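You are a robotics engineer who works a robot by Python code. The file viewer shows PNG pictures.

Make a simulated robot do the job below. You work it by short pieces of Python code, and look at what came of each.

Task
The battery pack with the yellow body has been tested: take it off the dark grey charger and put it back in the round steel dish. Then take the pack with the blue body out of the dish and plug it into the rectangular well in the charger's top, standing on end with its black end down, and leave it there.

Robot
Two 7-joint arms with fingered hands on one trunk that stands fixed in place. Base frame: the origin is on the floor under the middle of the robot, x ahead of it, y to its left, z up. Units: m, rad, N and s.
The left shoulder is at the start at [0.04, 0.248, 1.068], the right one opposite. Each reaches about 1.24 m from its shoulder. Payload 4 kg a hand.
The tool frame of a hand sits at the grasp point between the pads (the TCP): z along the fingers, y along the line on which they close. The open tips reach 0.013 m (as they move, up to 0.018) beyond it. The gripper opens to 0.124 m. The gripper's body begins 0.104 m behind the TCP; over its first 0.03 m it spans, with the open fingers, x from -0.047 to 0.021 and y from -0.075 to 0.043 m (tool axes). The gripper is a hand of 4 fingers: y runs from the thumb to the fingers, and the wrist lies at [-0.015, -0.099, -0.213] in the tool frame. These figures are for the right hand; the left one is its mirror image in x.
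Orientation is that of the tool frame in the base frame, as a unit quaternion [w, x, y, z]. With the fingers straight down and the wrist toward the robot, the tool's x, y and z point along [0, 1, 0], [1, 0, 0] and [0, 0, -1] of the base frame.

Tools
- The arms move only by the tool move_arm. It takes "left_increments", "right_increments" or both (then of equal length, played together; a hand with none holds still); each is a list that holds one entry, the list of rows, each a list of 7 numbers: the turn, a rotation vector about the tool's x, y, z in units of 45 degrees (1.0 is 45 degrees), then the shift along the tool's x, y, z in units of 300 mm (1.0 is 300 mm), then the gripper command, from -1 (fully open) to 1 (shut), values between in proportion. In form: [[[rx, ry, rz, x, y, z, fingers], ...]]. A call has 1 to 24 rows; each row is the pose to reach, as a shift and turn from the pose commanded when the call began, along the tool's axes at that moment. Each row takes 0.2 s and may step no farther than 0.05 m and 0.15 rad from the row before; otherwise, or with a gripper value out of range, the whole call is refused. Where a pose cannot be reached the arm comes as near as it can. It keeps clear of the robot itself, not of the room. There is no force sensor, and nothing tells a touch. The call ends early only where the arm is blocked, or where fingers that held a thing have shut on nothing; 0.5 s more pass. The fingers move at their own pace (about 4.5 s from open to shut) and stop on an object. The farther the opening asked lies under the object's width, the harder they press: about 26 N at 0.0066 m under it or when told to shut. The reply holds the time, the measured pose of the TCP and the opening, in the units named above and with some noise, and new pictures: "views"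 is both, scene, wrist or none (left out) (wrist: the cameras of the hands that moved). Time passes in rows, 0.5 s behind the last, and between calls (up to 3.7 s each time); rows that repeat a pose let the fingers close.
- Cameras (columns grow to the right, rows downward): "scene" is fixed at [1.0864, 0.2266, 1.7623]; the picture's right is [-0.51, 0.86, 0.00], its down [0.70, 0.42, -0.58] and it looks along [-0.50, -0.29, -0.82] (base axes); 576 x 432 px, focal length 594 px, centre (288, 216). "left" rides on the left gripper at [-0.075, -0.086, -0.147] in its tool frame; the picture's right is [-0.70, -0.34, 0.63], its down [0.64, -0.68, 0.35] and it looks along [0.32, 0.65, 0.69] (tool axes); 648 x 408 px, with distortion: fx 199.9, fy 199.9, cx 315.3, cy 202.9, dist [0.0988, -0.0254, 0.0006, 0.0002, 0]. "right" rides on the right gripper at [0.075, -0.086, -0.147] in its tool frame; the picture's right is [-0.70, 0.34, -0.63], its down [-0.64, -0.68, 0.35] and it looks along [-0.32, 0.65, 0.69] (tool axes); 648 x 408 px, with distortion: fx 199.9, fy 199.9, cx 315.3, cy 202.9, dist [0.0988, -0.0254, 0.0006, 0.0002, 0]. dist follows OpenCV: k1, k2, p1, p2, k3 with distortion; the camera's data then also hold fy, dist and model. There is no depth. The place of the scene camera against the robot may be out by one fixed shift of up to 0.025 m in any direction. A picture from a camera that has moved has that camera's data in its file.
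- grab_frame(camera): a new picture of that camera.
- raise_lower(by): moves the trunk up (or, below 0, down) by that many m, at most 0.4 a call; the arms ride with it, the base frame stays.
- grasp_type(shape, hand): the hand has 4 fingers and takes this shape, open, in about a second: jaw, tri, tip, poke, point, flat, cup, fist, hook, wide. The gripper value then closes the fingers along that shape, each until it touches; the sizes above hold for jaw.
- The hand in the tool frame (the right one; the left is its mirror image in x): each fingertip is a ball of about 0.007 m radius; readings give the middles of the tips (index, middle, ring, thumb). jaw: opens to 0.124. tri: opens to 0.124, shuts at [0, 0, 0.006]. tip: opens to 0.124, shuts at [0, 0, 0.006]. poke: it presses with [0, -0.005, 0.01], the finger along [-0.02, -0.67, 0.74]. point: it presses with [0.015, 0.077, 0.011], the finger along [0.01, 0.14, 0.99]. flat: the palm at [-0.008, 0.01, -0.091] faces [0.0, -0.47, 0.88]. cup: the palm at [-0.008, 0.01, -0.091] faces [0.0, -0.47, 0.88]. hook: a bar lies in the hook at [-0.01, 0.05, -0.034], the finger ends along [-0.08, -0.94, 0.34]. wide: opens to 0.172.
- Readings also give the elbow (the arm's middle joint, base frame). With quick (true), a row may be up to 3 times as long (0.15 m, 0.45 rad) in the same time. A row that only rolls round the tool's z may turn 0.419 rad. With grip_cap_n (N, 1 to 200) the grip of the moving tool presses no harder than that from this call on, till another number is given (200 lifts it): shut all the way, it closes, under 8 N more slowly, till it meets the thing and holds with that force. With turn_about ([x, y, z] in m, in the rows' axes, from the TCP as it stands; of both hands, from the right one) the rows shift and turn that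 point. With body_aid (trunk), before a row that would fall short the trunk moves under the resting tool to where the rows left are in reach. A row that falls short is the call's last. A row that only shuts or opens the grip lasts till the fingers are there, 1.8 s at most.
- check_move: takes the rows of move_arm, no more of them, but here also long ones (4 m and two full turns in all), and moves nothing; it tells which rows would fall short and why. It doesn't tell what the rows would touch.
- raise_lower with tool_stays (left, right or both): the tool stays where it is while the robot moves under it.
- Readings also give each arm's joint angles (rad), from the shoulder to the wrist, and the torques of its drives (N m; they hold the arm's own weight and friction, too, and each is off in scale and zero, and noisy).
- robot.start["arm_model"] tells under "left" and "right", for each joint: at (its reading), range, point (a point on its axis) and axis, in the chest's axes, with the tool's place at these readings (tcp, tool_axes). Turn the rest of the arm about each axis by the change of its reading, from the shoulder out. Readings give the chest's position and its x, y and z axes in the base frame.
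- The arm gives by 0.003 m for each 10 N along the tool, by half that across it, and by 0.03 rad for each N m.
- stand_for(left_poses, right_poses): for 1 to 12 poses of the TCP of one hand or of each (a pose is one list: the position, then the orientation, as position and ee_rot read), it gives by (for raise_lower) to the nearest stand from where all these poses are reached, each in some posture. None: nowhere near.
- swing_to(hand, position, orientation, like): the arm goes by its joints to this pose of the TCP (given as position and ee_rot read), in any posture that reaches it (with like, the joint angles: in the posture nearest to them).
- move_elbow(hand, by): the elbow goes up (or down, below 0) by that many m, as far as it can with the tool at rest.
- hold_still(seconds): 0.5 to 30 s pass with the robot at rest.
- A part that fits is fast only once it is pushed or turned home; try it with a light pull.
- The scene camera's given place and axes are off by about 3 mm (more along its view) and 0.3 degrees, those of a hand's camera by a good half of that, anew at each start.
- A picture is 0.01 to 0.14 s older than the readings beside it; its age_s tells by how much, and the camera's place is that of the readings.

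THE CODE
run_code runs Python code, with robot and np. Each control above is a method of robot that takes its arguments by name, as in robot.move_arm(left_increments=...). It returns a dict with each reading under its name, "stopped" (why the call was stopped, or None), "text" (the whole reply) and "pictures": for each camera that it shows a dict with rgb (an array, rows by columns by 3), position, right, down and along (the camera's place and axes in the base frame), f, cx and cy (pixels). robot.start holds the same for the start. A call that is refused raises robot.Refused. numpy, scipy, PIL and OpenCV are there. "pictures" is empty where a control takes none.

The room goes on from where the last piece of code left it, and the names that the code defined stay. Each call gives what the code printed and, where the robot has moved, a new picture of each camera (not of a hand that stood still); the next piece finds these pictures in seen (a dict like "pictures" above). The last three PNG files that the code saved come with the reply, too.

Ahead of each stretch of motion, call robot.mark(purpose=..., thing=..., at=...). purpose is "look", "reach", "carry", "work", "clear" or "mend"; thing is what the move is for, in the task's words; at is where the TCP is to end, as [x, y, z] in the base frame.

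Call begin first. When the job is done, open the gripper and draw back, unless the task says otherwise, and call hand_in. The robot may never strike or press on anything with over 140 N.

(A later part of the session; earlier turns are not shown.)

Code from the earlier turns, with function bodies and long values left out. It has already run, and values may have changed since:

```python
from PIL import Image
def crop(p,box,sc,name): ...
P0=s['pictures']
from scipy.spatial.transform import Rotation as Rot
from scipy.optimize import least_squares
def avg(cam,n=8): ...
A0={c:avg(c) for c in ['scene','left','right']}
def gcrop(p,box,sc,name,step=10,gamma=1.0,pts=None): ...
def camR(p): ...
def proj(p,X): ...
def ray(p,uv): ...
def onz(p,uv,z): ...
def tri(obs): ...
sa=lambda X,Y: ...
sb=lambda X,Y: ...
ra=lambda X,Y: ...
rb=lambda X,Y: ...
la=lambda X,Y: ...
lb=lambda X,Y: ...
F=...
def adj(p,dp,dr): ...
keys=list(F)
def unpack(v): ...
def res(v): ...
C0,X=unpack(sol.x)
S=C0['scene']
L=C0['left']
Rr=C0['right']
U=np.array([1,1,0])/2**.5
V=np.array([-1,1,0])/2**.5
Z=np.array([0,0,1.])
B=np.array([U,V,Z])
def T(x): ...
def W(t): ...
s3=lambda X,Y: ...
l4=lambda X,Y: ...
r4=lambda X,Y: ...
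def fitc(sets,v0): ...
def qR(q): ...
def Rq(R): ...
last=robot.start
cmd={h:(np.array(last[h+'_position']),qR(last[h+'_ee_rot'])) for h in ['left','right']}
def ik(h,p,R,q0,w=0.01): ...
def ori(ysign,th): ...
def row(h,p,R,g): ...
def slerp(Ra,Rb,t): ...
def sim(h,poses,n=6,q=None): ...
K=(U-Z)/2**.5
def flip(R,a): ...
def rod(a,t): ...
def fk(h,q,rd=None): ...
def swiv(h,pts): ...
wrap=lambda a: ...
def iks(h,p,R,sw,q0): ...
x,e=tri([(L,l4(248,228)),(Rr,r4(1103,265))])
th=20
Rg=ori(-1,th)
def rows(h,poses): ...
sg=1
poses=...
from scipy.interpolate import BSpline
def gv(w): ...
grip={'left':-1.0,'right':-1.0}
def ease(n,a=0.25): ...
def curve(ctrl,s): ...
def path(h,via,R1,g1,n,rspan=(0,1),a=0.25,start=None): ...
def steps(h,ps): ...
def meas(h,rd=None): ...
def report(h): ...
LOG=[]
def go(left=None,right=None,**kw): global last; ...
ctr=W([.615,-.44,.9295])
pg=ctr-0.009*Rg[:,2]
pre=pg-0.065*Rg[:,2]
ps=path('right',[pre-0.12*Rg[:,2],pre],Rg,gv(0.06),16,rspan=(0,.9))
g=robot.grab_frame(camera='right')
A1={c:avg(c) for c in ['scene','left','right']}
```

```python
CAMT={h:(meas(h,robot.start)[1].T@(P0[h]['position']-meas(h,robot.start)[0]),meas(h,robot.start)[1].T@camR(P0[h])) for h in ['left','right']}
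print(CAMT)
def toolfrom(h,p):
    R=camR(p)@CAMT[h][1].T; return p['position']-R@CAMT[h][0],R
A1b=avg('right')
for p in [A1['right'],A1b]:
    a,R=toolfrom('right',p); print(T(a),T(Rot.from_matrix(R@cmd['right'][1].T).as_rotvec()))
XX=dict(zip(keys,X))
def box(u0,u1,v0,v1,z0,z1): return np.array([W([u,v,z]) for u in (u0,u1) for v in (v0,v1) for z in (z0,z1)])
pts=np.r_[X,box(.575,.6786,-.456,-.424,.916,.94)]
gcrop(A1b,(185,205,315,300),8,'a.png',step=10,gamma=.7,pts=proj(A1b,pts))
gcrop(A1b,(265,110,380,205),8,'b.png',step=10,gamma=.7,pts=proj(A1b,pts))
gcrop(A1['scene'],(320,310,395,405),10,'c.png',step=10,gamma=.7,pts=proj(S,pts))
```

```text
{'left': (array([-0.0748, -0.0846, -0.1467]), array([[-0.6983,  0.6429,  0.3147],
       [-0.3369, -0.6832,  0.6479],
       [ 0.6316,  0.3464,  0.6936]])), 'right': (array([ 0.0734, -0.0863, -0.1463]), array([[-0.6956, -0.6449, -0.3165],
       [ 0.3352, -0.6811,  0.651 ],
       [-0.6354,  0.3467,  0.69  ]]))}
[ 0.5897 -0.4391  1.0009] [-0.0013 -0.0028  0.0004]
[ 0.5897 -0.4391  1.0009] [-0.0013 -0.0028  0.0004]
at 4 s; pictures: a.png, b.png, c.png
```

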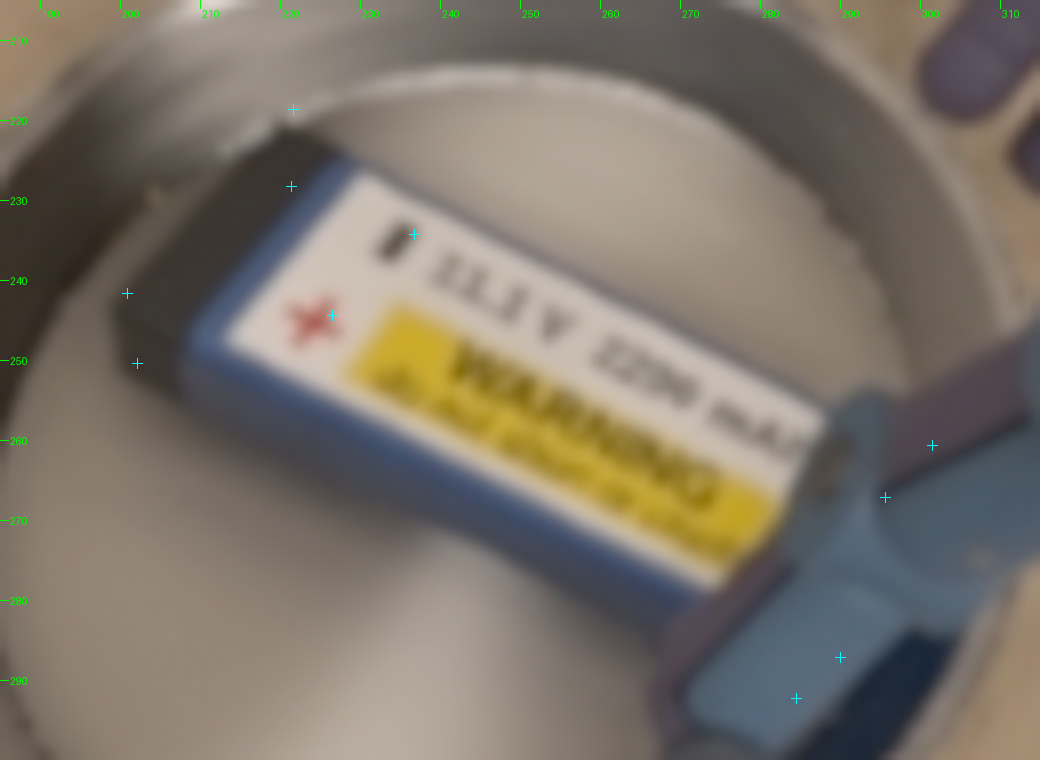

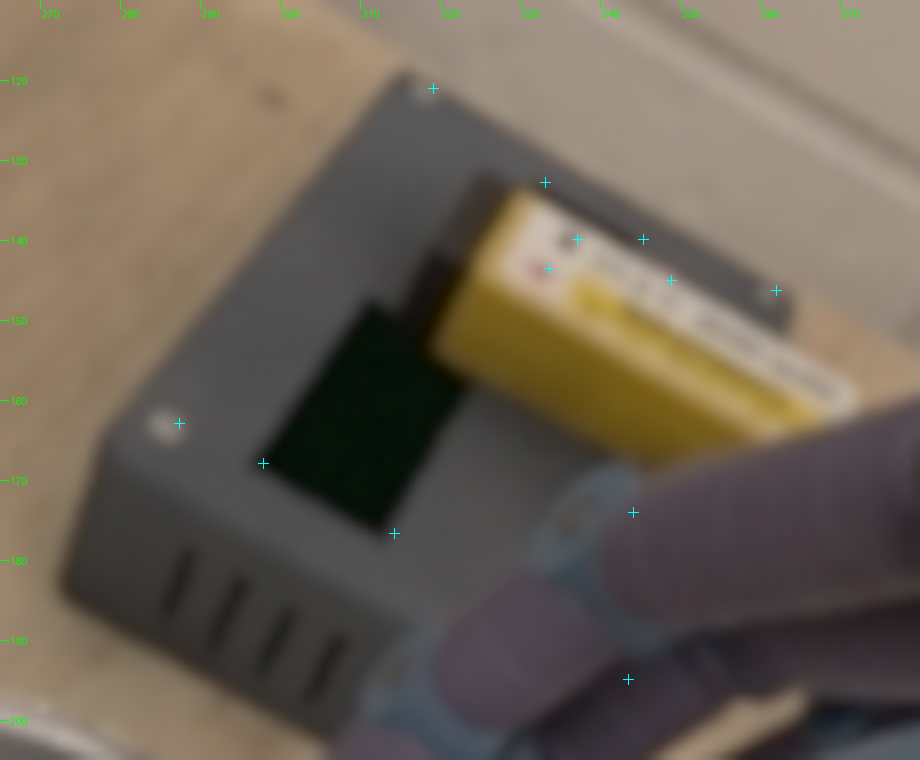

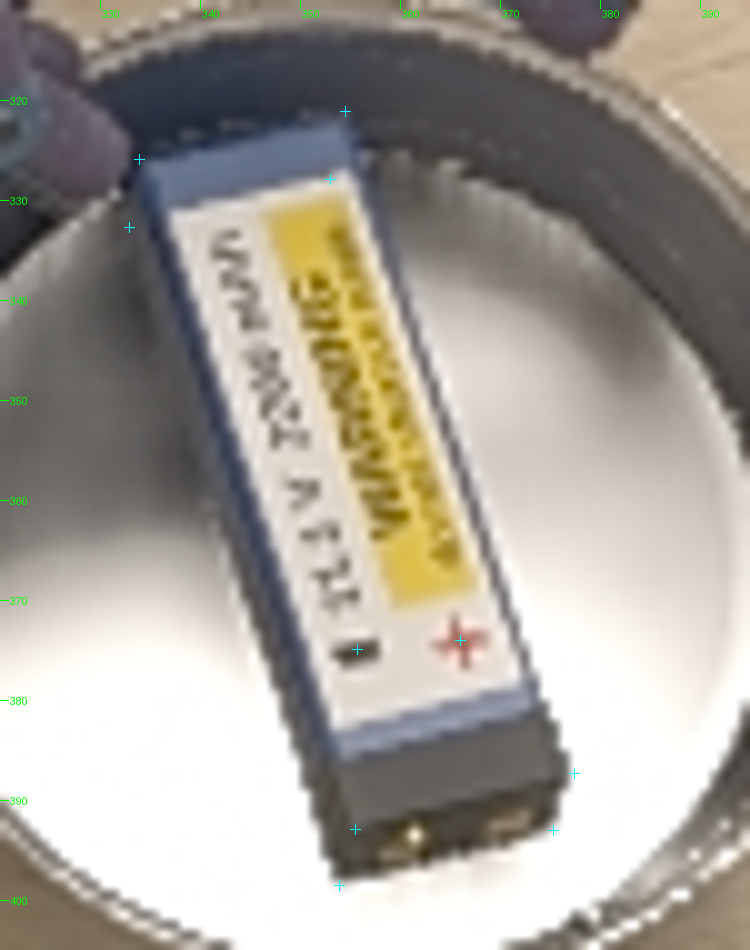

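```python
VIEWS={'scene':('scene',A0['scene']),'left':('left',A0['left']),'right':('right',A0['right']),'r1':('right',A1b)}
a8=lambda X,Y:(185+X/8,205+Y/8); b8=lambda X,Y:(265+X/8,110+Y/8)
F['bplus']['r1']=a8(313,321); F['bminus']['r1']=a8(394,241)
F['scr_farL']['r1']=b8(166,427);F['scr_farR']['r1']=b8(424,91);F['scr_nearR']['r1']=b8(767,294)
F['disp_far']['r1']=b8(252,467);F['disp_near']['r1']=b8(382,537);F['yplus']['r1']=b8(539,271);F['yminus']['r1']=b8(568,241)
F['bplus']['scene']=(320+46.1,310+64.2);F['bminus']['scene']=(320+35.6,310+65.2)
F['k1']=dict(scene=s3(672,337),left=l4(1188,573),right=r4(531,596))
F['k2']=dict(scene=s3(720,234),right=r4(395,696),r1=(170+816/4,100+865/4))
def blob(p,uv,r,dark=True):
    g=p['rgb'].astype(float).mean(2); u,v=uv
    for _ in range(3):
        x0,y0=int(round(u))-r,int(round(v))-r; w=g[y0:y0+2*r,x0:x0+2*r]
        bg=np.median(np.r_[w[0],w[-1],w[:,0],w[:,-1]]); d=(bg-w) if dark else (w-bg); d=np.clip(d-0.4*d.max(),0,None)
        yy,xx=np.mgrid[:2*r,:2*r]; u,v=x0+.5+(d*xx).sum()/d.sum(),y0+.5+(d*yy).sum()/d.sum()
    return (u,v)
F['k3']=dict(scene=s3(1008,427),left=l4(810,948),r1=blob(A1b,(217,377),14))
F['k4']=dict(scene=s3(1094,659),left=l4(443,907),r1=blob(A1b,(89,314),16))
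TOP=['scr_nearL','scr_farL','scr_farR','scr_nearR','plus','disp_far','disp_near','well_nearR','well_farR']
MNT={}
def fixcam(kind,p,m=None):
    m=MNT[kind] if m is None else m; R=camR(p); return adj(p,R@m[:3],R@m[3:])
def bundle():
    global XX,CV,S
    ks=list(F); vs=[v for v in VIEWS if v!='scene']; kinds=['scene','left','right']
    def un(v):
        M={k:v[6*i:6*i+6] for i,k in enumerate(kinds)}; C={}
        for n,(k,p) in VIEWS.items():
            C[n]=fixcam(k,p,M[k])
            if n in vs:
                j=18+6*vs.index(n); C[n]=adj(C[n],v[j:j+3],v[j+3:j+6])
        return M,C,dict(zip(ks,v[18+6*len(vs):].reshape(-1,3)))
    def f(v):
        M,C,Xs=un(v); r=[]
        for n in C:
            kk=[k for k in ks if n in F[k]]
            r+=list(((proj(C[n],[Xs[k] for k in kk])-[F[k][n] for k in kk])/0.3).ravel())
        r+=list(v[:18]/np.repeat([.015,.004,.0017,.003,.0017,.003],3))
        r+=list(v[18:18+6*len(vs)]/np.tile(np.repeat([.0008,.0015],3),len(vs)))
        z=np.array([Xs[k][2] for k in TOP]); r+=list((z-z.mean())/0.0005)
        z=np.array([Xs[k][2] for k in ks if k[0]=='k']); r+=list((z-z.mean())/0.0003)
        return r
    v0=np.r_[np.zeros(18+6*len(vs)),np.concatenate([tri([(VIEWS[c][1],F[k][c]) for c in F[k]])[0] for k in ks])]
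    s=least_squares(f,v0,x_scale=.001); M,CV,XX=un(s.x); MNT.update(M); S=CV['scene']; print(s.cost,M); print(s.x[18:18+6*len(vs)].reshape(-1,6))
    for k in ks: print(k,T(XX[k]))
bundle()
c10=lambda X,Y:(320+X/10,310+Y/10)
zt=XX['bplus'][2]
print([T(onz(S,c10(*q),zt)) for q in [(145,165),(345,117),(570,773),(357,828)]])
print([T(onz(CV['r1'],a8(*q),zt)) for q in [(283,122),(112,303),(190,340),(352,155)]])
for z in (.914,.916,.918): print(T(onz(S,c10(336,882),z)),T(onz(CV['r1'],a8(122,368),z)),T(onz(CV['r1'],a8(650,640),z)))
```

```text
15.616237331023084 {'scene': array([-0.0096,  0.0007,  0.0078, -0.0006, -0.0001, -0.0047]), 'left': array([-0.0007,  0.0008,  0.0001,  0.0017,  0.001 ,  0.001 ]), 'right': array([ 0.0006, -0.0005,  0.0006,  0.0012,  0.0015, -0.0007])}
[[-0.0001  0.0002  0.     -0.0002 -0.0001 -0.0005]
 [ 0.      0.     -0.0001 -0.0003 -0.0001  0.0004]
 [ 0.0001 -0.0002  0.0001 -0.0001 -0.0002 -0.0003]]
scr_nearL [ 0.5591 -0.5756  0.9533]
scr_farL [ 0.6569 -0.5758  0.9533]
scr_farR [ 0.657  -0.7234  0.9534]
scr_nearR [ 0.559  -0.7236  0.9534]
plus [ 0.5839 -0.7029  0.9539]
disp_far [ 0.6398 -0.5777  0.9534]
disp_near [ 0.6119 -0.578   0.9539]
well_nearR [ 0.5945 -0.7134  0.9532]
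well_farR [ 0.6219 -0.7136  0.953 ]
yplus [ 0.6106 -0.6446  0.9773]
yminus [ 0.6085 -0.6588  0.9776]
bplus [ 0.6575 -0.433   0.9392]
bminus [ 0.6555 -0.4477  0.9395]
sw [ 0.5727 -0.6064  0.9643]
k1 [ 0.5046 -0.4986  0.9009]
k2 [ 0.4498 -0.457   0.9009]
k3 [ 0.5968 -0.3433  0.9009]
k4 [ 0.7192 -0.3456  0.9009]
[array([ 0.5767, -0.4554,  0.9392]), array([ 0.5765, -0.4241,  0.9392]), array([ 0.6793, -0.4242,  0.9392]), array([ 0.6795, -0.4555,  0.9392])]
[array([ 0.6782, -0.4557,  0.9392]), array([ 0.6789, -0.424 ,  0.9392]), array([ 0.6683, -0.4242,  0.9392]), array([ 0.6678, -0.456 ,  0.9392])]
[ 0.6787 -0.4559  0.914 ] [ 0.6798 -0.4249  0.914 ] [ 0.5969 -0.4241  0.914 ]
[ 0.6793 -0.4563  0.916 ] [ 0.6792 -0.4243  0.916 ] [ 0.5969 -0.4236  0.916 ]
[ 0.6798 -0.4567  0.918 ] [ 0.6786 -0.4237  0.918 ] [ 0.597 -0.423  0.918]
at 4 s; pictures: none, as the robot has not moved
```

```python
pg=W([.616,-.4408,.9330])
robot.mark(purpose='reach',thing='the pack with the blue body',at=[float(x) for x in pg])
ps=path('right',[pg],Rg,gv(0.06),7)+[(pg,Rg,1.0)]
go(right=ps)
A2={c:avg(c) for c in ['scene','left','right']}
gcrop(A2['right'],(190,140,380,320),5,'a.png',step=20,gamma=.7)
gcrop(A2['scene'],(290,280,430,420),7,'b.png',step=20,gamma=.7)
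```

```text
t 7.7 stopped None chest [0.0066, 0.0029, 1.0714]
right T [ 0.6157 -0.4415  0.9342] err mm [-0.3 -0.7  1.2] rot err [-0.001  -0.0008 -0.0019] gap 0.0339
  q [1.937, 0.258, -1.684, 1.785, -2.073, 1.686, -0.735] elbow [ 0.141 -0.628  1.176]
  tau [35.79, -0.91, 14.87, -2.51, -0.41, 0.49, -0.22]
  tips [[0.0074, 0.0249, 0.0043], [-0.0086, 0.0239, 0.0056], [-0.0249, 0.0221, -0.0002], [-0.0004, -0.0242, 0.0066]]
  tipsT [[0.6241, -0.4664, 0.9327], [0.6095, -0.4654, 0.926], [0.5922, -0.4636, 0.9259], [0.6177, -0.4173, 0.9278]]
at 8 s; pictures: scene, right, a.png, b.png
```

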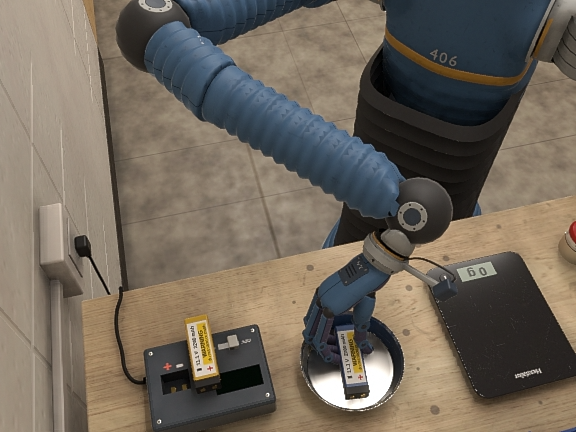

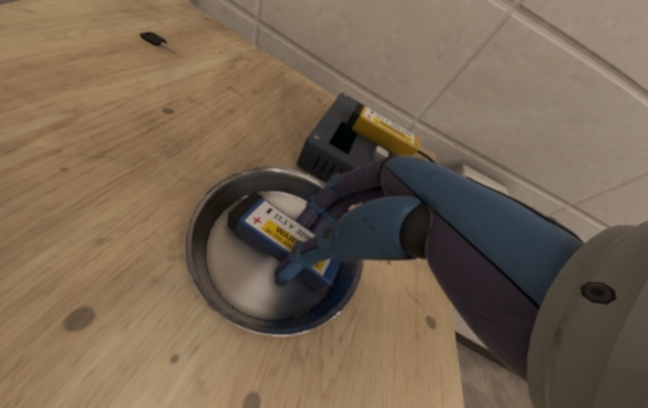

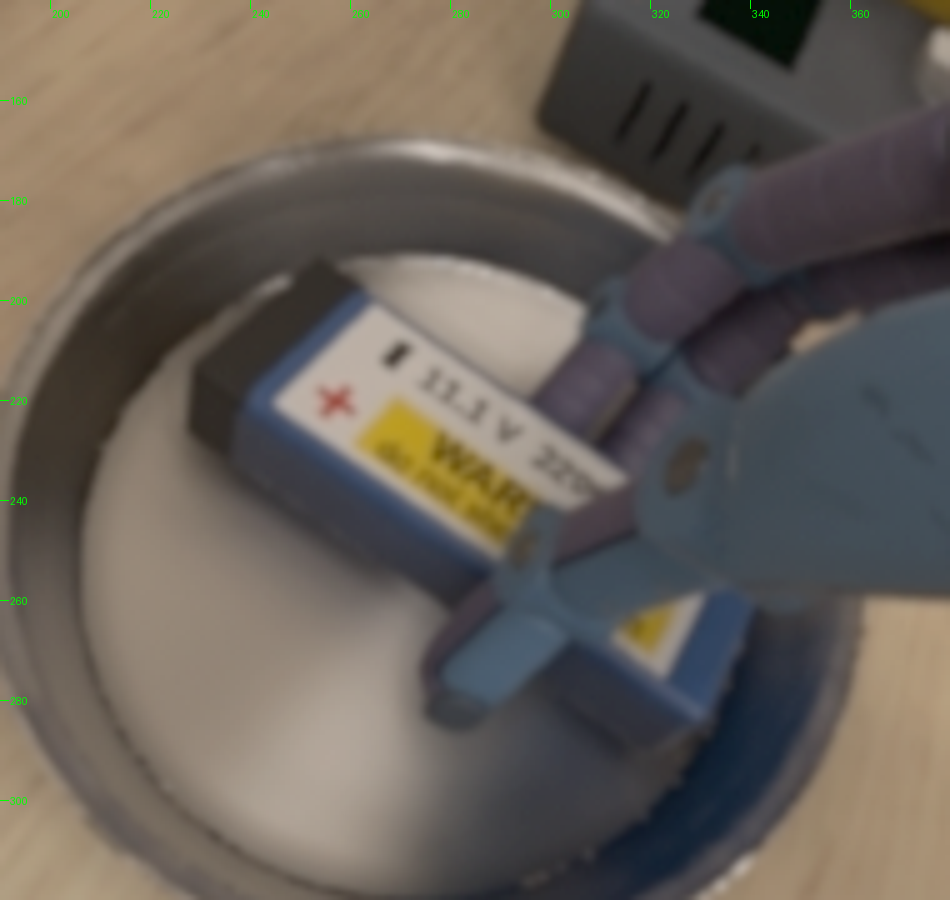

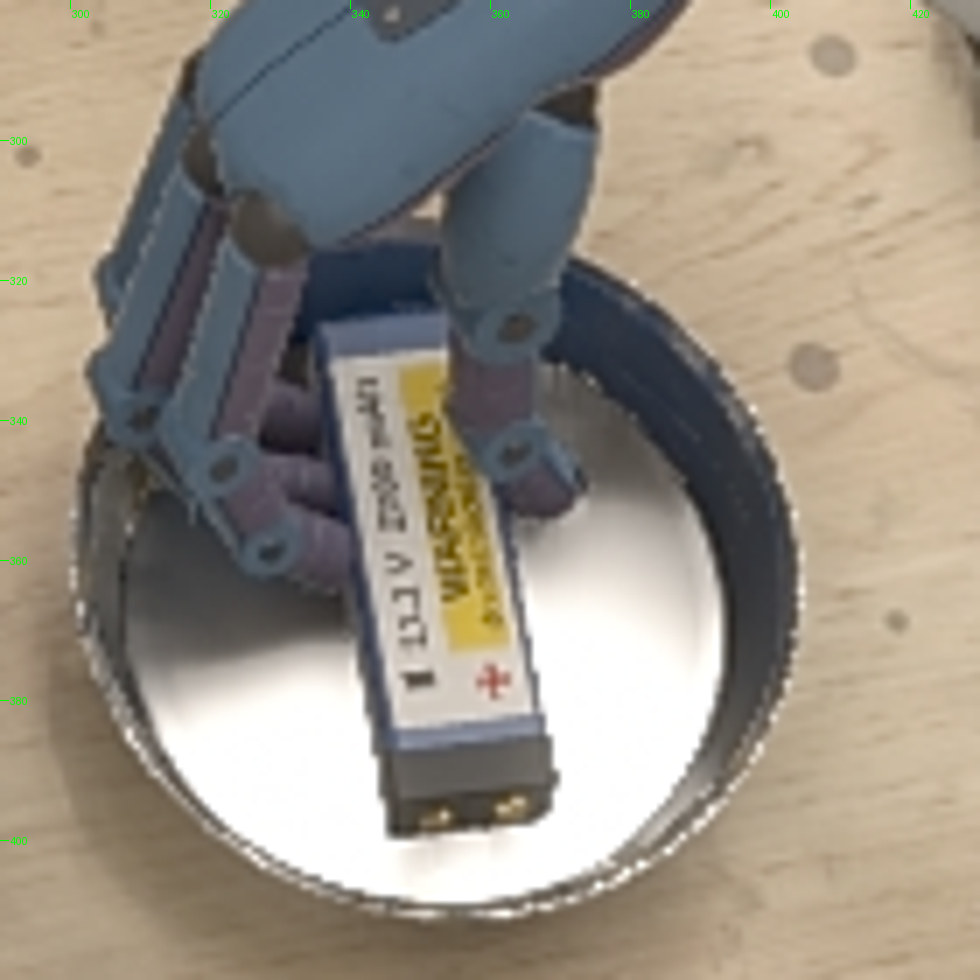

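```python
PL,PW,PH=0.1025,0.0316,0.0235
pc0=np.array([.62775,-.4399,.9392-PH/2])
PM={'plus':T(XX['bplus'])-pc0,'minus':T(XX['bminus'])-pc0}
for k,q in dict(l_nm=(168,213),l_np=(347,169),l_fp=(525,683),l_fm=(337,730),y_nm=(263,208),y_np=(345,190),y_fp=(478,592),y_fm=(393,613)).items():
    PM[k]=T(onz(S,c10(*q),.9393))-pc0
for a,x in (('n',-PL/2),('c',PL/2-.0105),('f',PL/2)):
    for b,y in (('m',-PW/2),('p',PW/2)):
        for c,z in (('t',PH/2),('b',-PH/2)): PM[a+b+c]=np.array([x,y,z])
print({k:v.round(4).tolist() for k,v in PM.items() if len(k)>3})
EDG=[(a+'mt',a+'pt') for a in 'ncf']+[(a+'mb',a+'pb') for a in 'ncf']+[(a+b+'t',a+b+'b') for a in 'ncf' for b in 'mp']+[('n'+b+c,'f'+b+c) for b in 'mp' for c in 'tb']
def fitpack(obs,p0,R0):
    def f(v):
        R=Rot.from_rotvec(v[3:]).as_matrix()@R0
        return np.concatenate([proj(c,p0+v[:3]+R@PM[k])[0]-uv for c,d in obs for k,uv in d.items()])
    s=least_squares(f,np.zeros(6),x_scale=[.001]*3+[.02]*3); print('rms',np.sqrt(np.mean(s.fun**2)).round(2))
    return p0+s.x[:3],Rot.from_rotvec(s.x[3:]).as_matrix()@R0
def overlay(c,boxx,sc,name,segs,gamma=.7):
    from PIL import ImageDraw
    gcrop(c,boxx,sc,name,step=10,gamma=gamma); im=Image.open(name); d=ImageDraw.Draw(im)
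    for a,b in segs:
        q=(proj(c,np.linspace(a,b,8))-boxx[:2])*sc; d.line([tuple(x) for x in q],fill=(0,255,255))
    im.save(name)
def psegs(p,R): return [(p+R@PM[a],p+R@PM[b]) for a,b in EDG]
def snap(cams=('scene','left','right')): return {c:fixcam(c,avg(c)) for c in cams}
N=snap()
r5=lambda X,Y:(190+X/5,140+Y/5); s7=lambda X,Y:(290+X/7,280+Y/7)
obs=[(N['right'],dict(plus=r5(336,402),minus=r5(397,354),l_fp=r5(272,402),l_fm=r5(373,303),y_fp=r5(355,440),y_fm=r5(397,394),l_np=r5(665,678),y_np=r5(651,653),fmt=r5(320,258),fpt=r5(192,376))),
(N['scene'],dict(plus=s7(493,681),minus=s7(420,680),l_nm=s7(331,357),l_fm=s7(394,728),l_fp=s7(532,715),y_fm=s7(448,650),y_fp=s7(510,645),y_nm=s7(398,366),fmb=s7(389,837)))]
pp,pR=fitpack(obs,W(pc0),B.T)
print(T(pp),np.degrees(Rot.from_matrix(B@pR).as_rotvec()))
tp,tR=toolfrom('right',avg('right',2)); print('in tool',tR.T@(pp-tp),tR.T@pR)
print('tips in pack',[(pR.T@(tp+tR@t-pp)).round(4) for t in np.array(last['right_fingertips'])])
overlay(N['right'],(210,170,360,305),7,'a.png',psegs(pp,pR))
overlay(N['scene'],(300,300,410,410),9,'b.png',psegs(pp,pR))
overlay(N['left'],(450,120,600,225),7,'c.png',psegs(pp,pR))
```

```text
{'plus': [0.0298, 0.0069, 0.0117], 'minus': [0.0277, -0.0078, 0.0121], 'l_nm': [-0.0428, -0.0144, 0.0119], 'l_np': [-0.0431, 0.0135, 0.0119], 'l_fp': [0.0378, 0.0137, 0.0119], 'l_fm': [0.0378, -0.0141, 0.0119], 'y_nm': [-0.0402, -0.0005, 0.0119], 'y_np': [-0.04, 0.0122, 0.0119], 'y_fp': [0.0236, 0.0115, 0.0119], 'y_fm': [0.0236, -0.0012, 0.0119]}
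rms 0.73
[ 0.6304 -0.4456  0.9279] [-3.0479  0.7766 -7.0036]
in tool [0.0098 0.0053 0.0113] [[ 0.927   0.0974  0.3621]
 [ 0.1242 -0.9909 -0.0514]
 [ 0.3538  0.0926 -0.9307]]
tips in pack [array([-0.0023, -0.0203,  0.0047]), array([-0.0167, -0.0207, -0.0023]), array([-0.0341, -0.0211, -0.0027]), array([-0.0148,  0.0278,  0.0022])]
at 8 s; pictures: a.png, b.png, c.png
```

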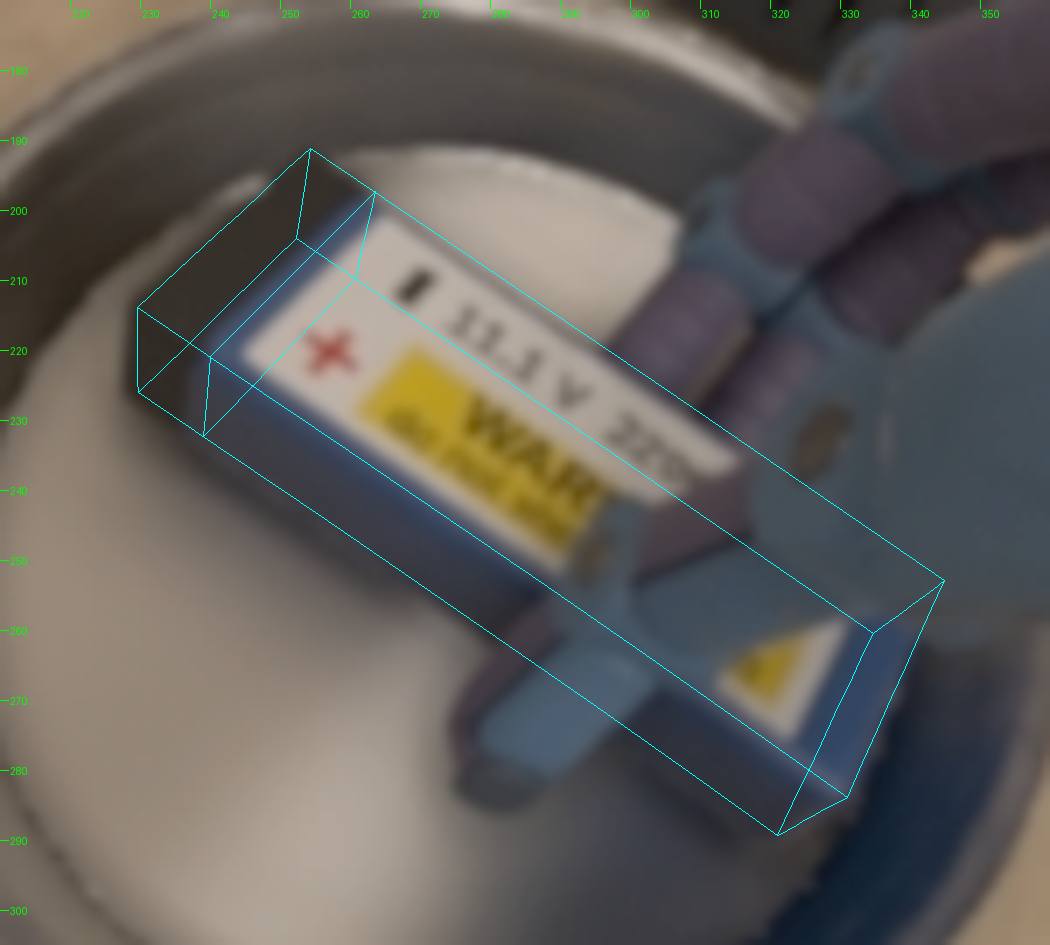

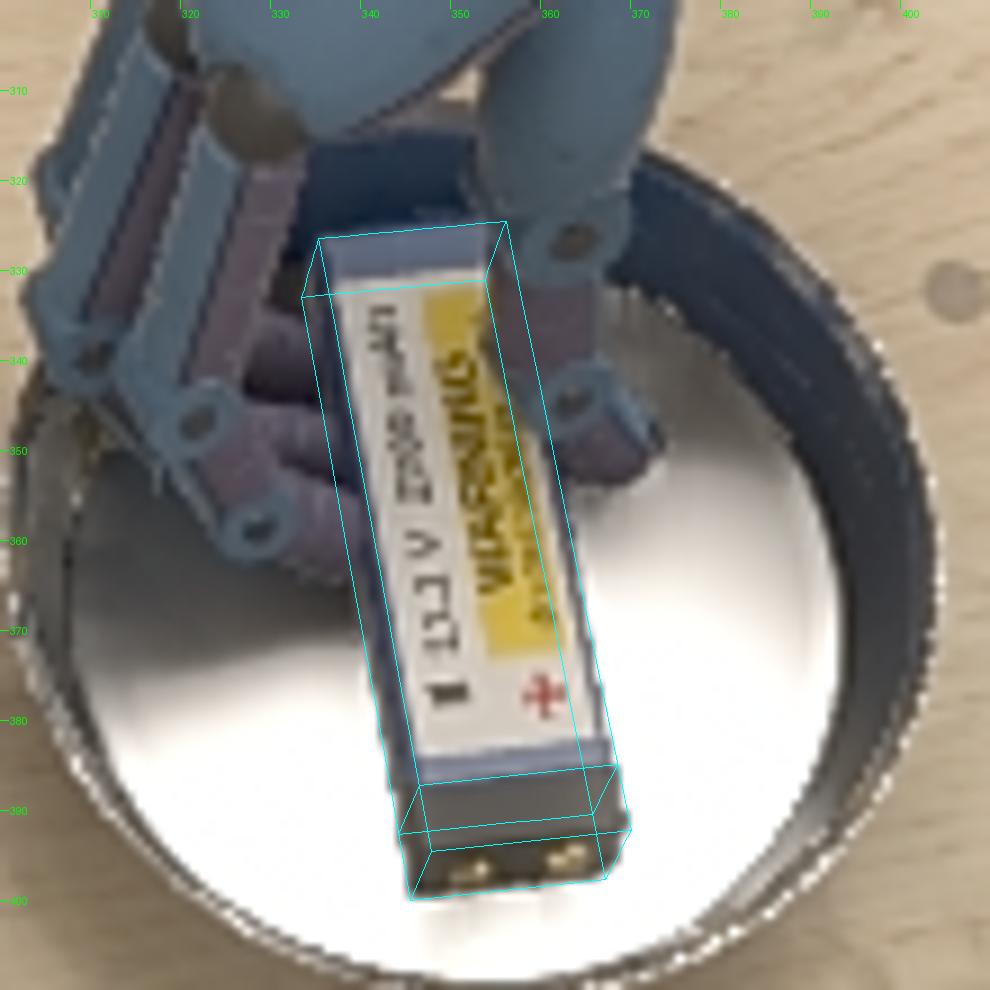

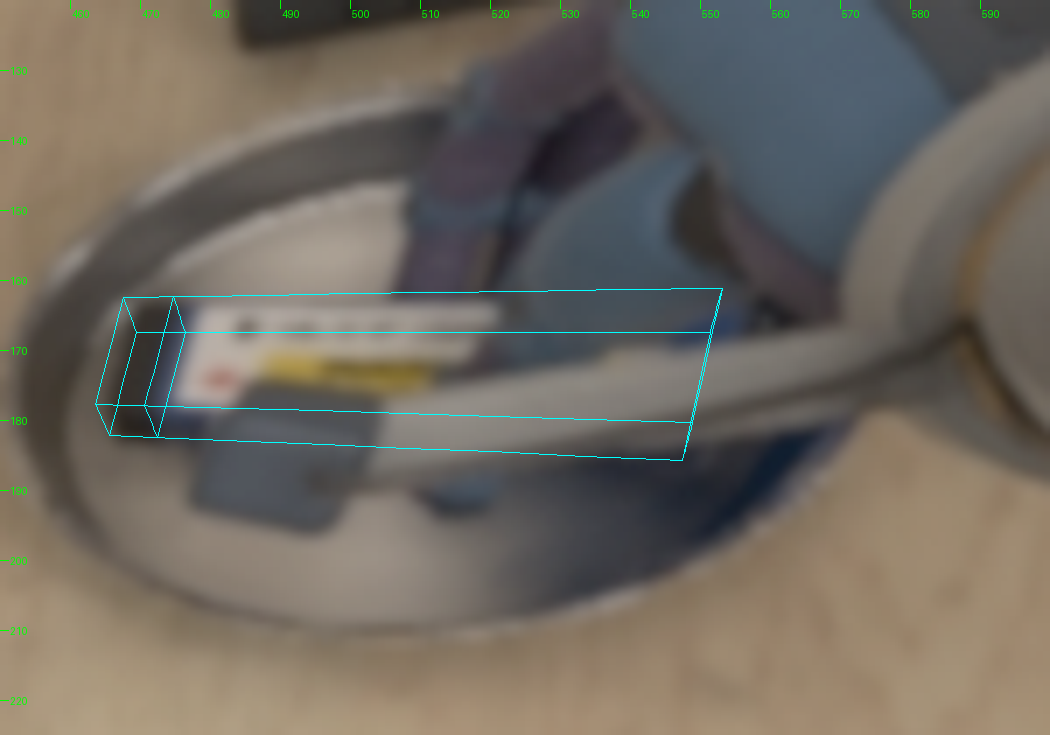

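```python
robot.mark(purpose='carry',thing='the pack with the blue body',at=[float(x) for x in W([.38,-.64,1.10])])
go(right=path('right',[W([.616,-.4408,.975]),W([.607,-.445,1.0])],Rg,1.0,6))
N=snap()
def inhand(h,p,R,c):
    tp,tR=toolfrom(h,fixcam(h,c,-MNT[h])); return tR.T@(p-tp),tR.T@R
def fromhand(h,G,c):
    tp,tR=toolfrom(h,fixcam(h,c,-MNT[h])); return tp+tR@G[0],tR@G[1]
G=(tR.T@(pp-tp),tR.T@pR)
pp,pR=fromhand('right',G,N['right'])
overlay(N['right'],(210,170,360,305),7,'a.png',psegs(pp,pR))
def auto(c,p,hw,sc,name,segs,gamma=.7):
    u,v=proj(c,p)[0].astype(int); bx=(int(u-hw),int(v-hw),int(u+hw),int(v+hw)); overlay(c,bx,sc,name,segs,gamma); print(name,bx,sc); return lambda X,Y:(bx[0]+X/sc,bx[1]+Y/sc)
fs=auto(N['scene'],pp,55,9,'b.png',psegs(pp,pR))
```

```text
t 9.2 stopped None chest [0.0069, 0.0028, 1.0714]
right T [ 0.6068 -0.4451  1.0026] err mm [-0.2 -0.1  2.6] rot err [-0.002  -0.0024 -0.0002] gap 0.0331
  q [2.004, 0.278, -1.628, 1.778, -2.004, 1.724, -0.791] elbow [ 0.122 -0.627  1.208]
  tau [37.34, 0.05, 16.41, -3.92, -1.02, 0.24, -0.15]
  tips [[0.0074, 0.0249, 0.0043], [-0.0086, 0.0239, 0.0056], [-0.0261, 0.0214, 0.0013], [-0.0004, -0.0242, 0.0066]]
  tipsT [[0.6152, -0.47, 1.0012], [0.6006, -0.469, 0.9944], [0.5827, -0.4665, 0.9924], [0.6087, -0.4209, 0.9962]]
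b.png (295, 282, 405, 392) 9
at 9 s; pictures: scene, right, a.png, b.png
```

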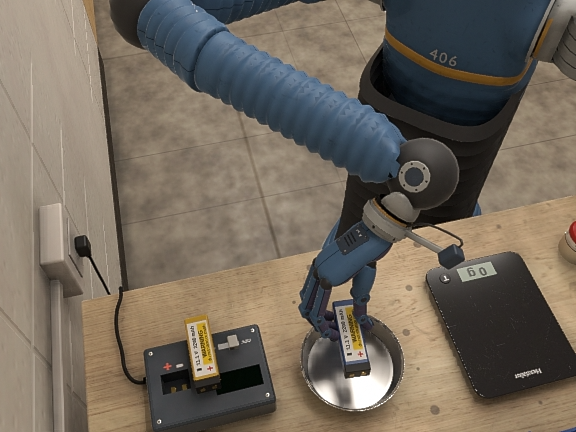

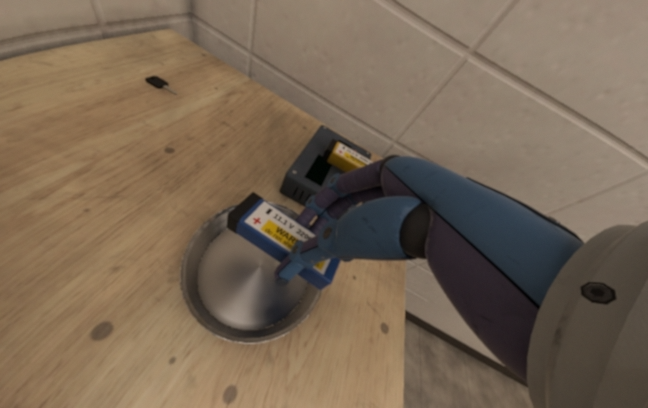

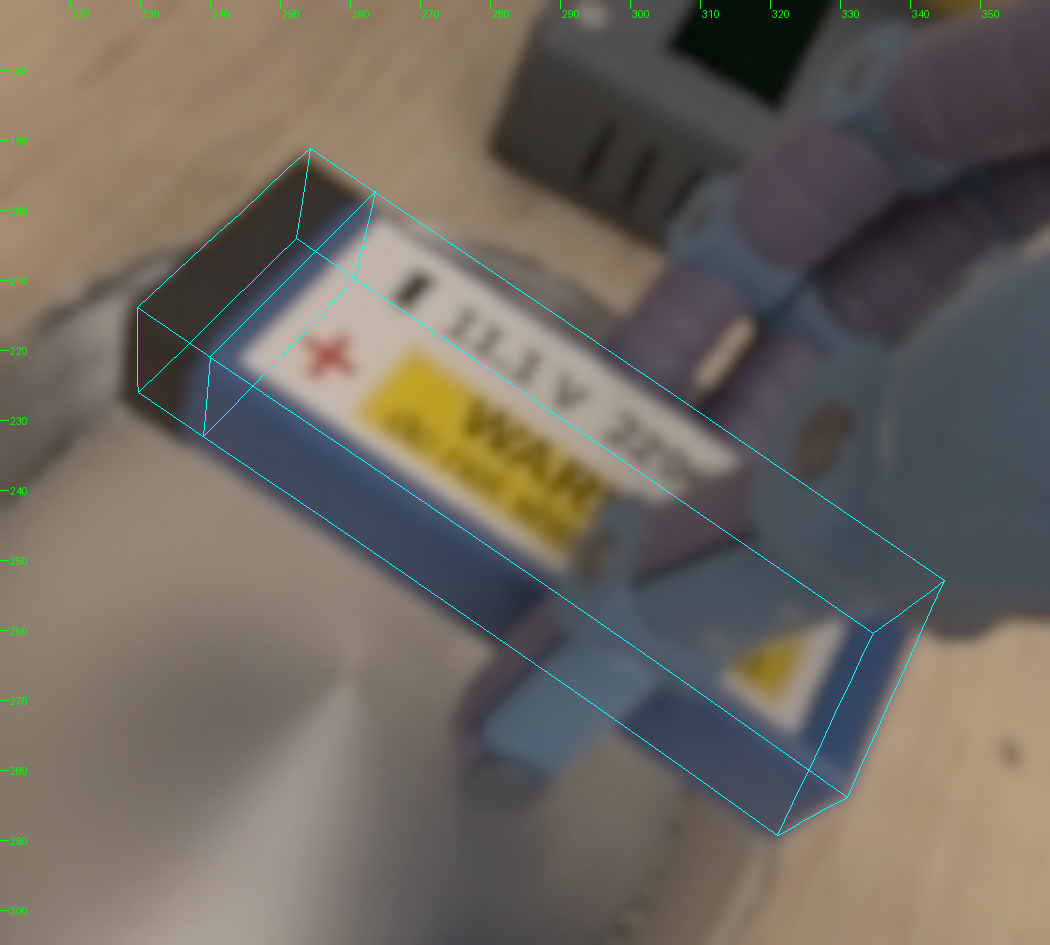

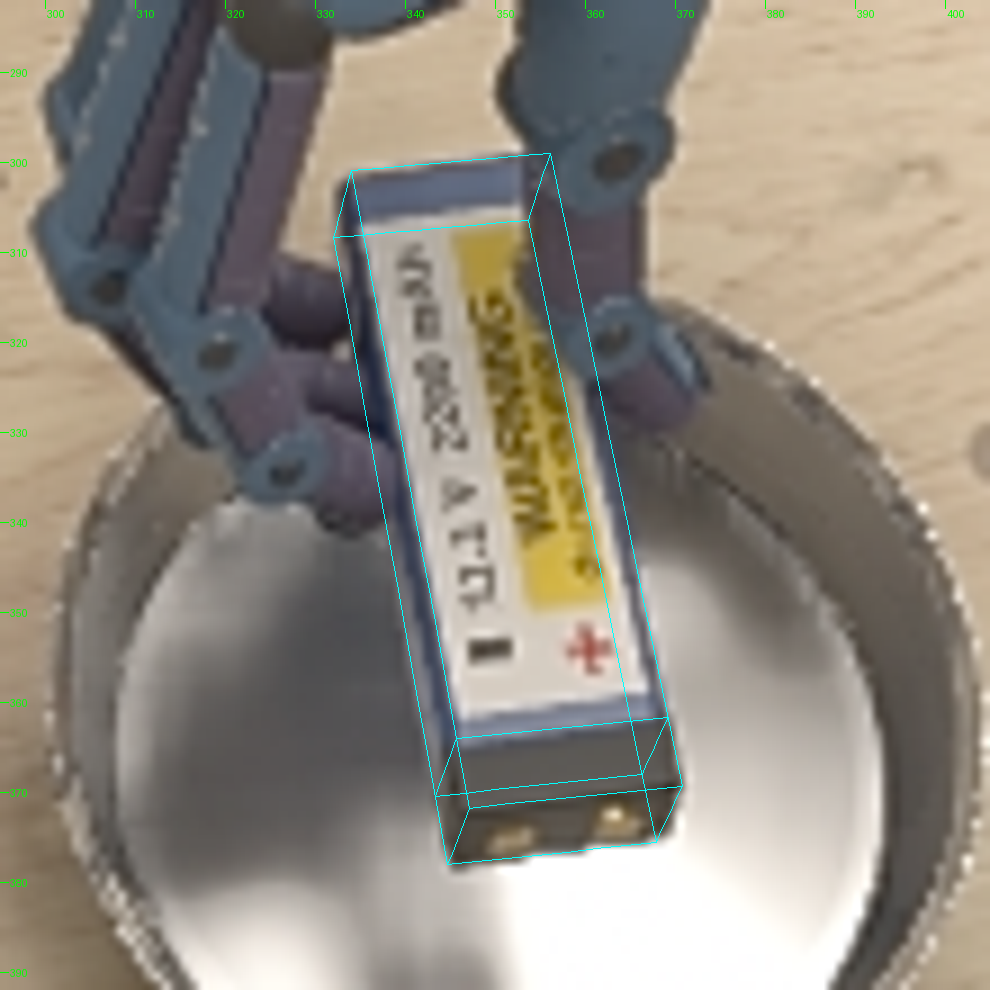

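```python
RpT=np.array([-Z,-V,-U]).T
Rin=RpT@G[1].T
rv=Rot.from_matrix(Rin@Rg.T).as_rotvec()
if rv@K<0: rv=rv*(np.linalg.norm(rv)-2*np.pi)/np.linalg.norm(rv)
print(np.degrees(np.linalg.norm(rv)),T(rv/np.linalg.norm(rv)))
n=24
pw=W([.39,-.66,1.08])
sr=ease(n,0.09); P=curve([cmd['right'][0],W([.55,-.48,1.075]),pw],ease(n,0.25))
psr=[(P[i],Rot.from_rotvec(rv*sr[i]).as_matrix()@Rg,1.0) for i in range(n)]
print(steps('right',psr))
Ry=ori(-1,0); prey=W([.592,-.651,1.035])
d=6
psl=[(*cmd['left'],-1.0)]*d+path('left',[W([.68,-.45,1.2]),W([.595,-.651,1.14]),prey],Ry,gv(0.054),n-d,rspan=(0,.85))
print(steps('left',psl))
def sph(h,p,R):
    m=1 if h=='right' else -1
    Ls=[([0,0,0],.06),([-.01,.06,-.03],.04),([0,-.06,-.01],.02),([-.01,0,-.1],.055),([-.015,-.06,-.16],.045),([-.015,-.099,-.213],.05),([.075,-.086,-.147],.025)]
    return [(p+R@(np.array(a)*[m,1,1]),r) for a,r in Ls]
for i in range(0,n,2):
    a=sph('right',*psr[i+1][:2]); b=sph('left',*psl[i+1][:2])
    print(i+1,'hands',round(min(np.linalg.norm(x-y)-r-s for x,r in a for y,s in b),3),'minV',round(min(T(x)[1]-r for x,r in a),3),'minz',round(min(x[2]-r for x,r in a),3))
print(robot.check_move(right_increments=rows('right',psr),left_increments=rows('left',psl))['text'])
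```

```text
177.11065096222367 [ 0.6991 -0.0625 -0.7123]
(np.float64(0.017419815868362765), 0.14018502896253496)
(np.float64(0.038004364632873884), 0.06629006764552842)
1 hands 0.106 minV -0.548 minz 0.945
3 hands 0.145 minV -0.552 minz 0.958
5 hands 0.198 minV -0.56 minz 0.974
7 hands 0.217 minV -0.576 minz 0.988
9 hands 0.2 minV -0.635 minz 0.998
11 hands 0.172 minV -0.687 minz 1.002
13 hands 0.144 minV -0.73 minz 1.008
15 hands 0.117 minV -0.761 minz 1.015
17 hands 0.093 minV -0.782 minz 1.018
19 hands 0.075 minV -0.788 minz 1.019
21 hands 0.08 minV -0.79 minz 1.02
23 hands 0.087 minV -0.787 minz 1.02
every row is in reach
left fingertips at the last pose, as now bent (base frame): [[0.921, -0.098, 1.032], [0.933, -0.086, 1.032], [0.946, -0.074, 1.037], [0.829, 0.006, 1.036]]
right fingertips at the last pose, as now bent (base frame): [[0.727, -0.173, 1.069], [0.731, -0.168, 1.085], [0.732, -0.167, 1.103], [0.762, -0.206, 1.082]]
at 9 s; pictures: scene
```

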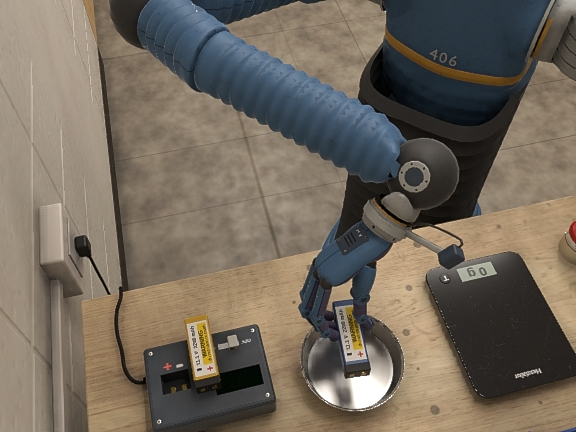

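```python
robot.mark(purpose='carry',thing='the pack with the blue body',at=[float(x) for x in pw])
go(right=psr)
N3=snap()
if not last['stopped'] and last['right_finger_gap']>0.028 and np.linalg.norm(meas('right')[0]-pw)<0.01:
    robot.mark(purpose='reach',thing='the battery pack with the yellow body',at=[float(x) for x in W([.592,-.651,.971])])
    go(left=psl[d:])
N=snap()
pp,pR=fromhand('right',G,N['right'])
overlay(N['right'],(210,170,360,305),7,'a.png',psegs(pp,pR))
py=W([.5808,-.6513,.9653])
fl=auto(N['left'],py,85,6,'b.png',psegs(py,B.T))
```

```text
t 12.7 stopped stopped in row 15 (right hand): the held thing left the tool; the commanded pose is now the measured one chest [0.0061, 0.001, 1.0724]
time_s: 12.7
left_position: [0.6809, 0.3529, 1.236]
left_ee_rot: [0.0, 0.707, 0.707, -0.001]
left_finger_gap: 0.1237
left_shape: jaw
left_fingertips: [[-0.0071, 0.0693, 0.0047], [0.0095, 0.0689, 0.0048], [0.0257, 0.0704, 0.0], [-0.0002, -0.069, 0.0016]]
left_joint angles: [1.674, 0.838, -0.639, 1.827, 1.199, -2.018, 0.691]
left_joint torques: [28.46, 4.0, 11.72, 0.92, -0.66, 1.27, 0.66]
left_elbow: [0.4078, 0.6192, 1.082]
right_position: [0.7355, -0.0735, 1.075]
right_ee_rot: [-0.484, 0.775, -0.405, -0.035]
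right_finger_gap: 0.0011
right_shape: jaw
right_fingertips: [[0.0073, 0.0127, 0.0048], [-0.0092, 0.0117, 0.0042], [-0.0254, 0.0133, -0.0002], [-0.0006, -0.0039, 0.0063]]
right_joint angles: [1.758, 0.742, -1.225, 1.735, -1.096, 1.539, 0.302]
right_joint torques: [34.16, -1.63, 15.16, -0.27, 0.9, -0.1, -0.37]
right_elbow: [0.4471, -0.5746, 1.1004]
right joints allow a turn about the tool's z of: [6.283, -5.236]
trunk travel left (down, up): [-0.231, 0.246]
chest position: [0.0061, 0.001, 1.0724]
chest axes: [[0.9885, -0.0002, -0.1513], [0.0001, 1.0, -0.0008], [0.1513, 0.0008, 0.9885]]
stopped in row 15 (right hand): the held thing left the tool; the commanded pose is now the measured one
right T [ 0.4681 -0.572   1.075 ] err mm [78.1 88.  -5. ] rot err [-0.8315  0.0735  0.8405] gap 0.0011
  q [1.758, 0.742, -1.225, 1.735, -1.096, 1.539, 0.302] elbow [-0.09  -0.722  1.1  ]
  tau [34.16, -1.63, 15.16, -0.27, 0.9, -0.1, -0.37]
  tips [[0.0073, 0.0127, 0.0048], [-0.0092, 0.0117, 0.0042], [-0.0254, 0.0133, -0.0002], [-0.0006, -0.0039, 0.0063]]
  tipsT [[0.4645, -0.573, 1.06], [0.4638, -0.5587, 1.0684], [0.4585, -0.5451, 1.0768], [0.4754, -0.5708, 1.0747]]
b.png (468, -36, 638, 134) 6
at 14 s; pictures: scene, right, a.png, b.png
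```

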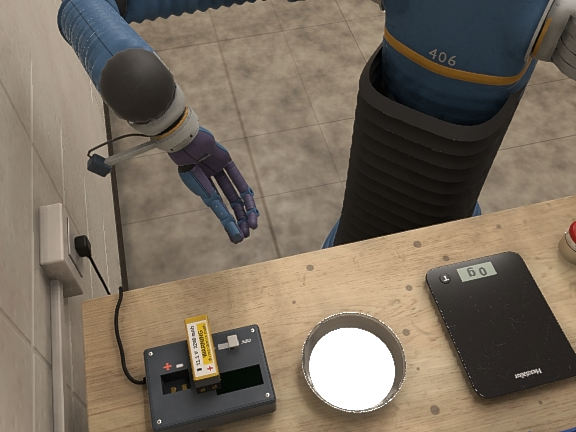

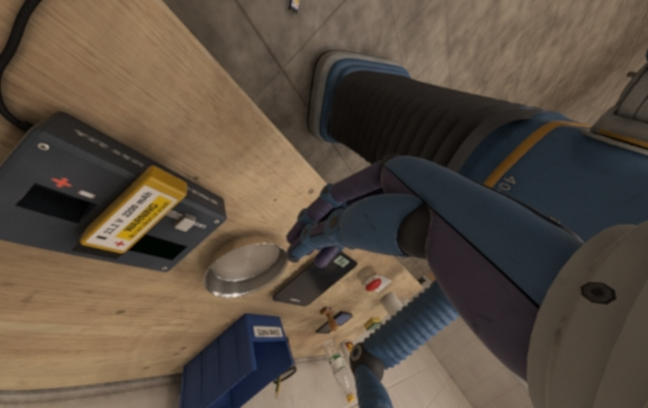

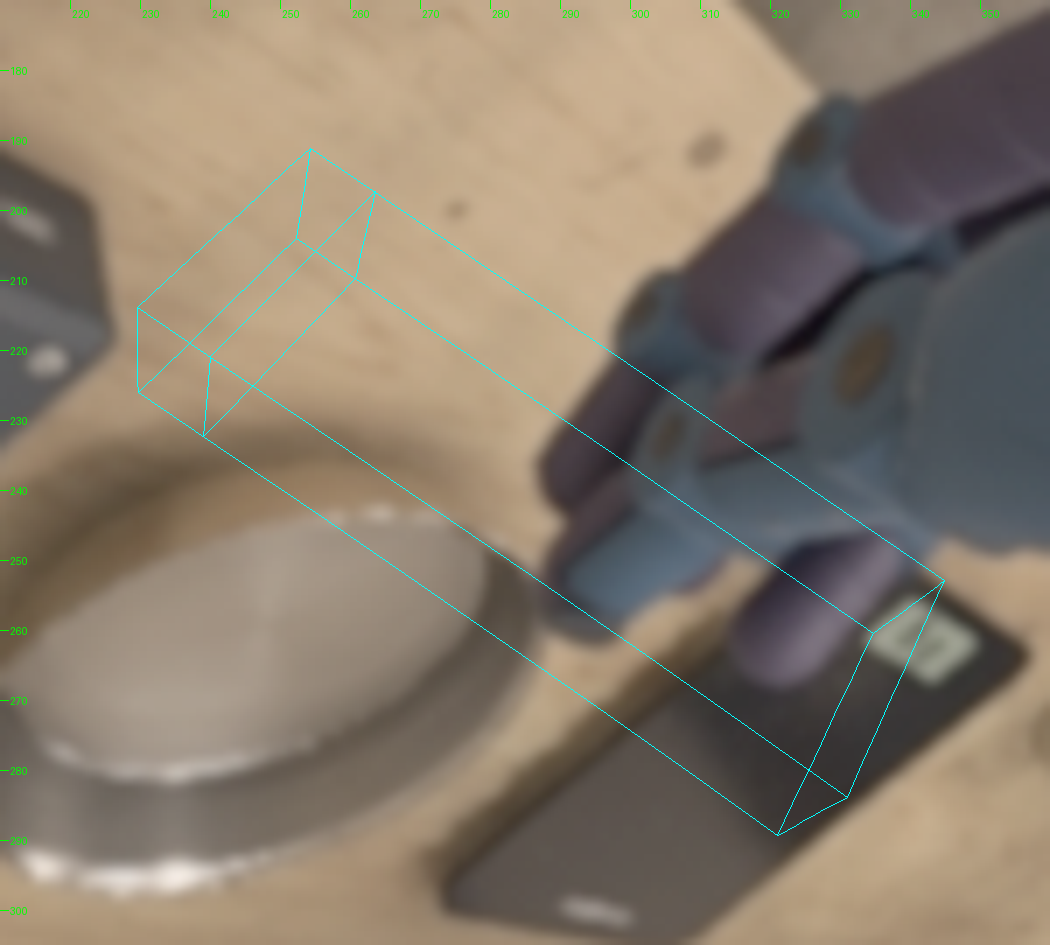

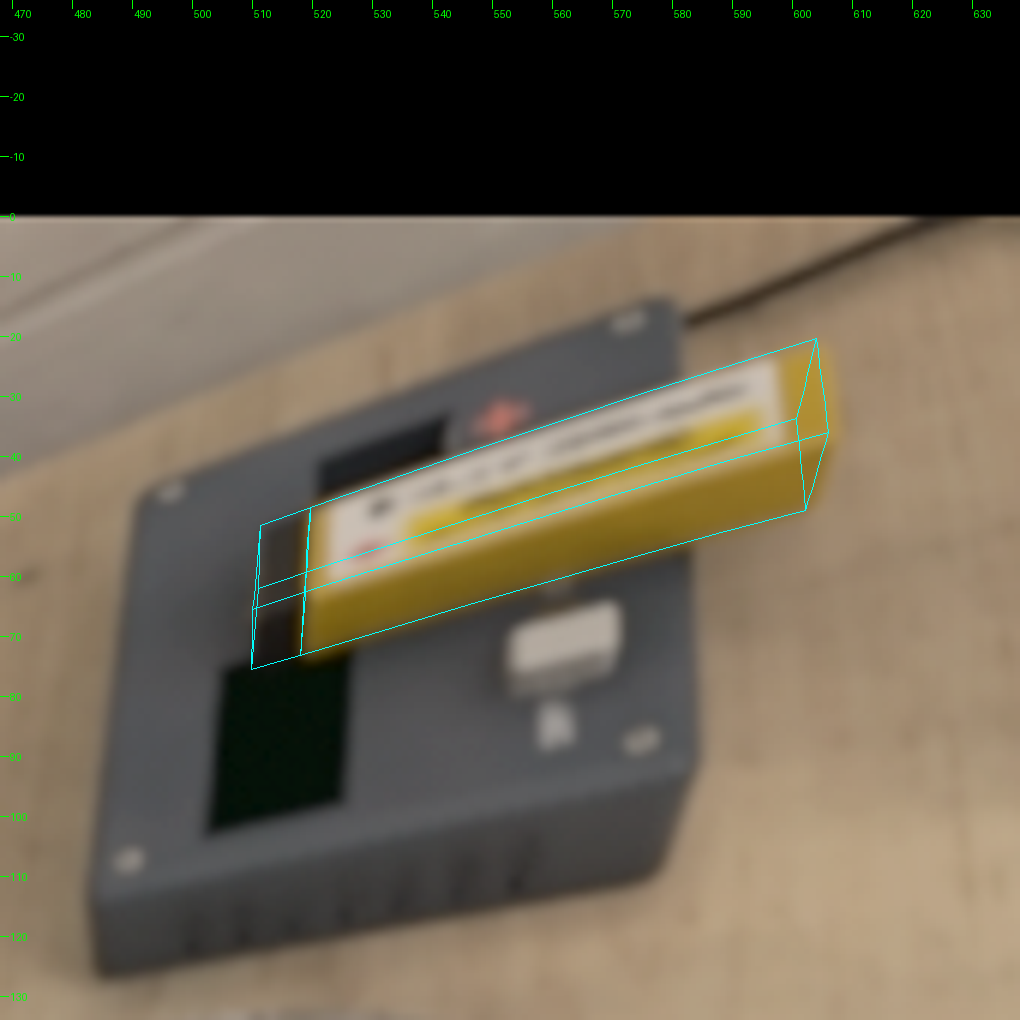

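```python
cmd['right']=meas('right')
N=snap()
print(T(toolfrom('right',avg('right',1))[0]))
gcrop(N['right'],(260,0,340,50),12,'a.png',gamma=.7)
x=onz(N['right'],(295,5),0.012); print(x,T(x),proj(S,x))
gcrop(N['scene'],(0,0,576,432),2,'b.png',step=50,gamma=.7)
gcrop(N['right'],(0,0,648,408),2,'c.png',step=50,gamma=.6)
```

```text
[ 0.468  -0.5744  1.0722]
[ 0.3884 -0.3337  0.012 ] [ 0.0386 -0.5106  0.012 ] [[251.5838 302.8929]]
at 14 s; pictures: a.png, b.png, c.png
```

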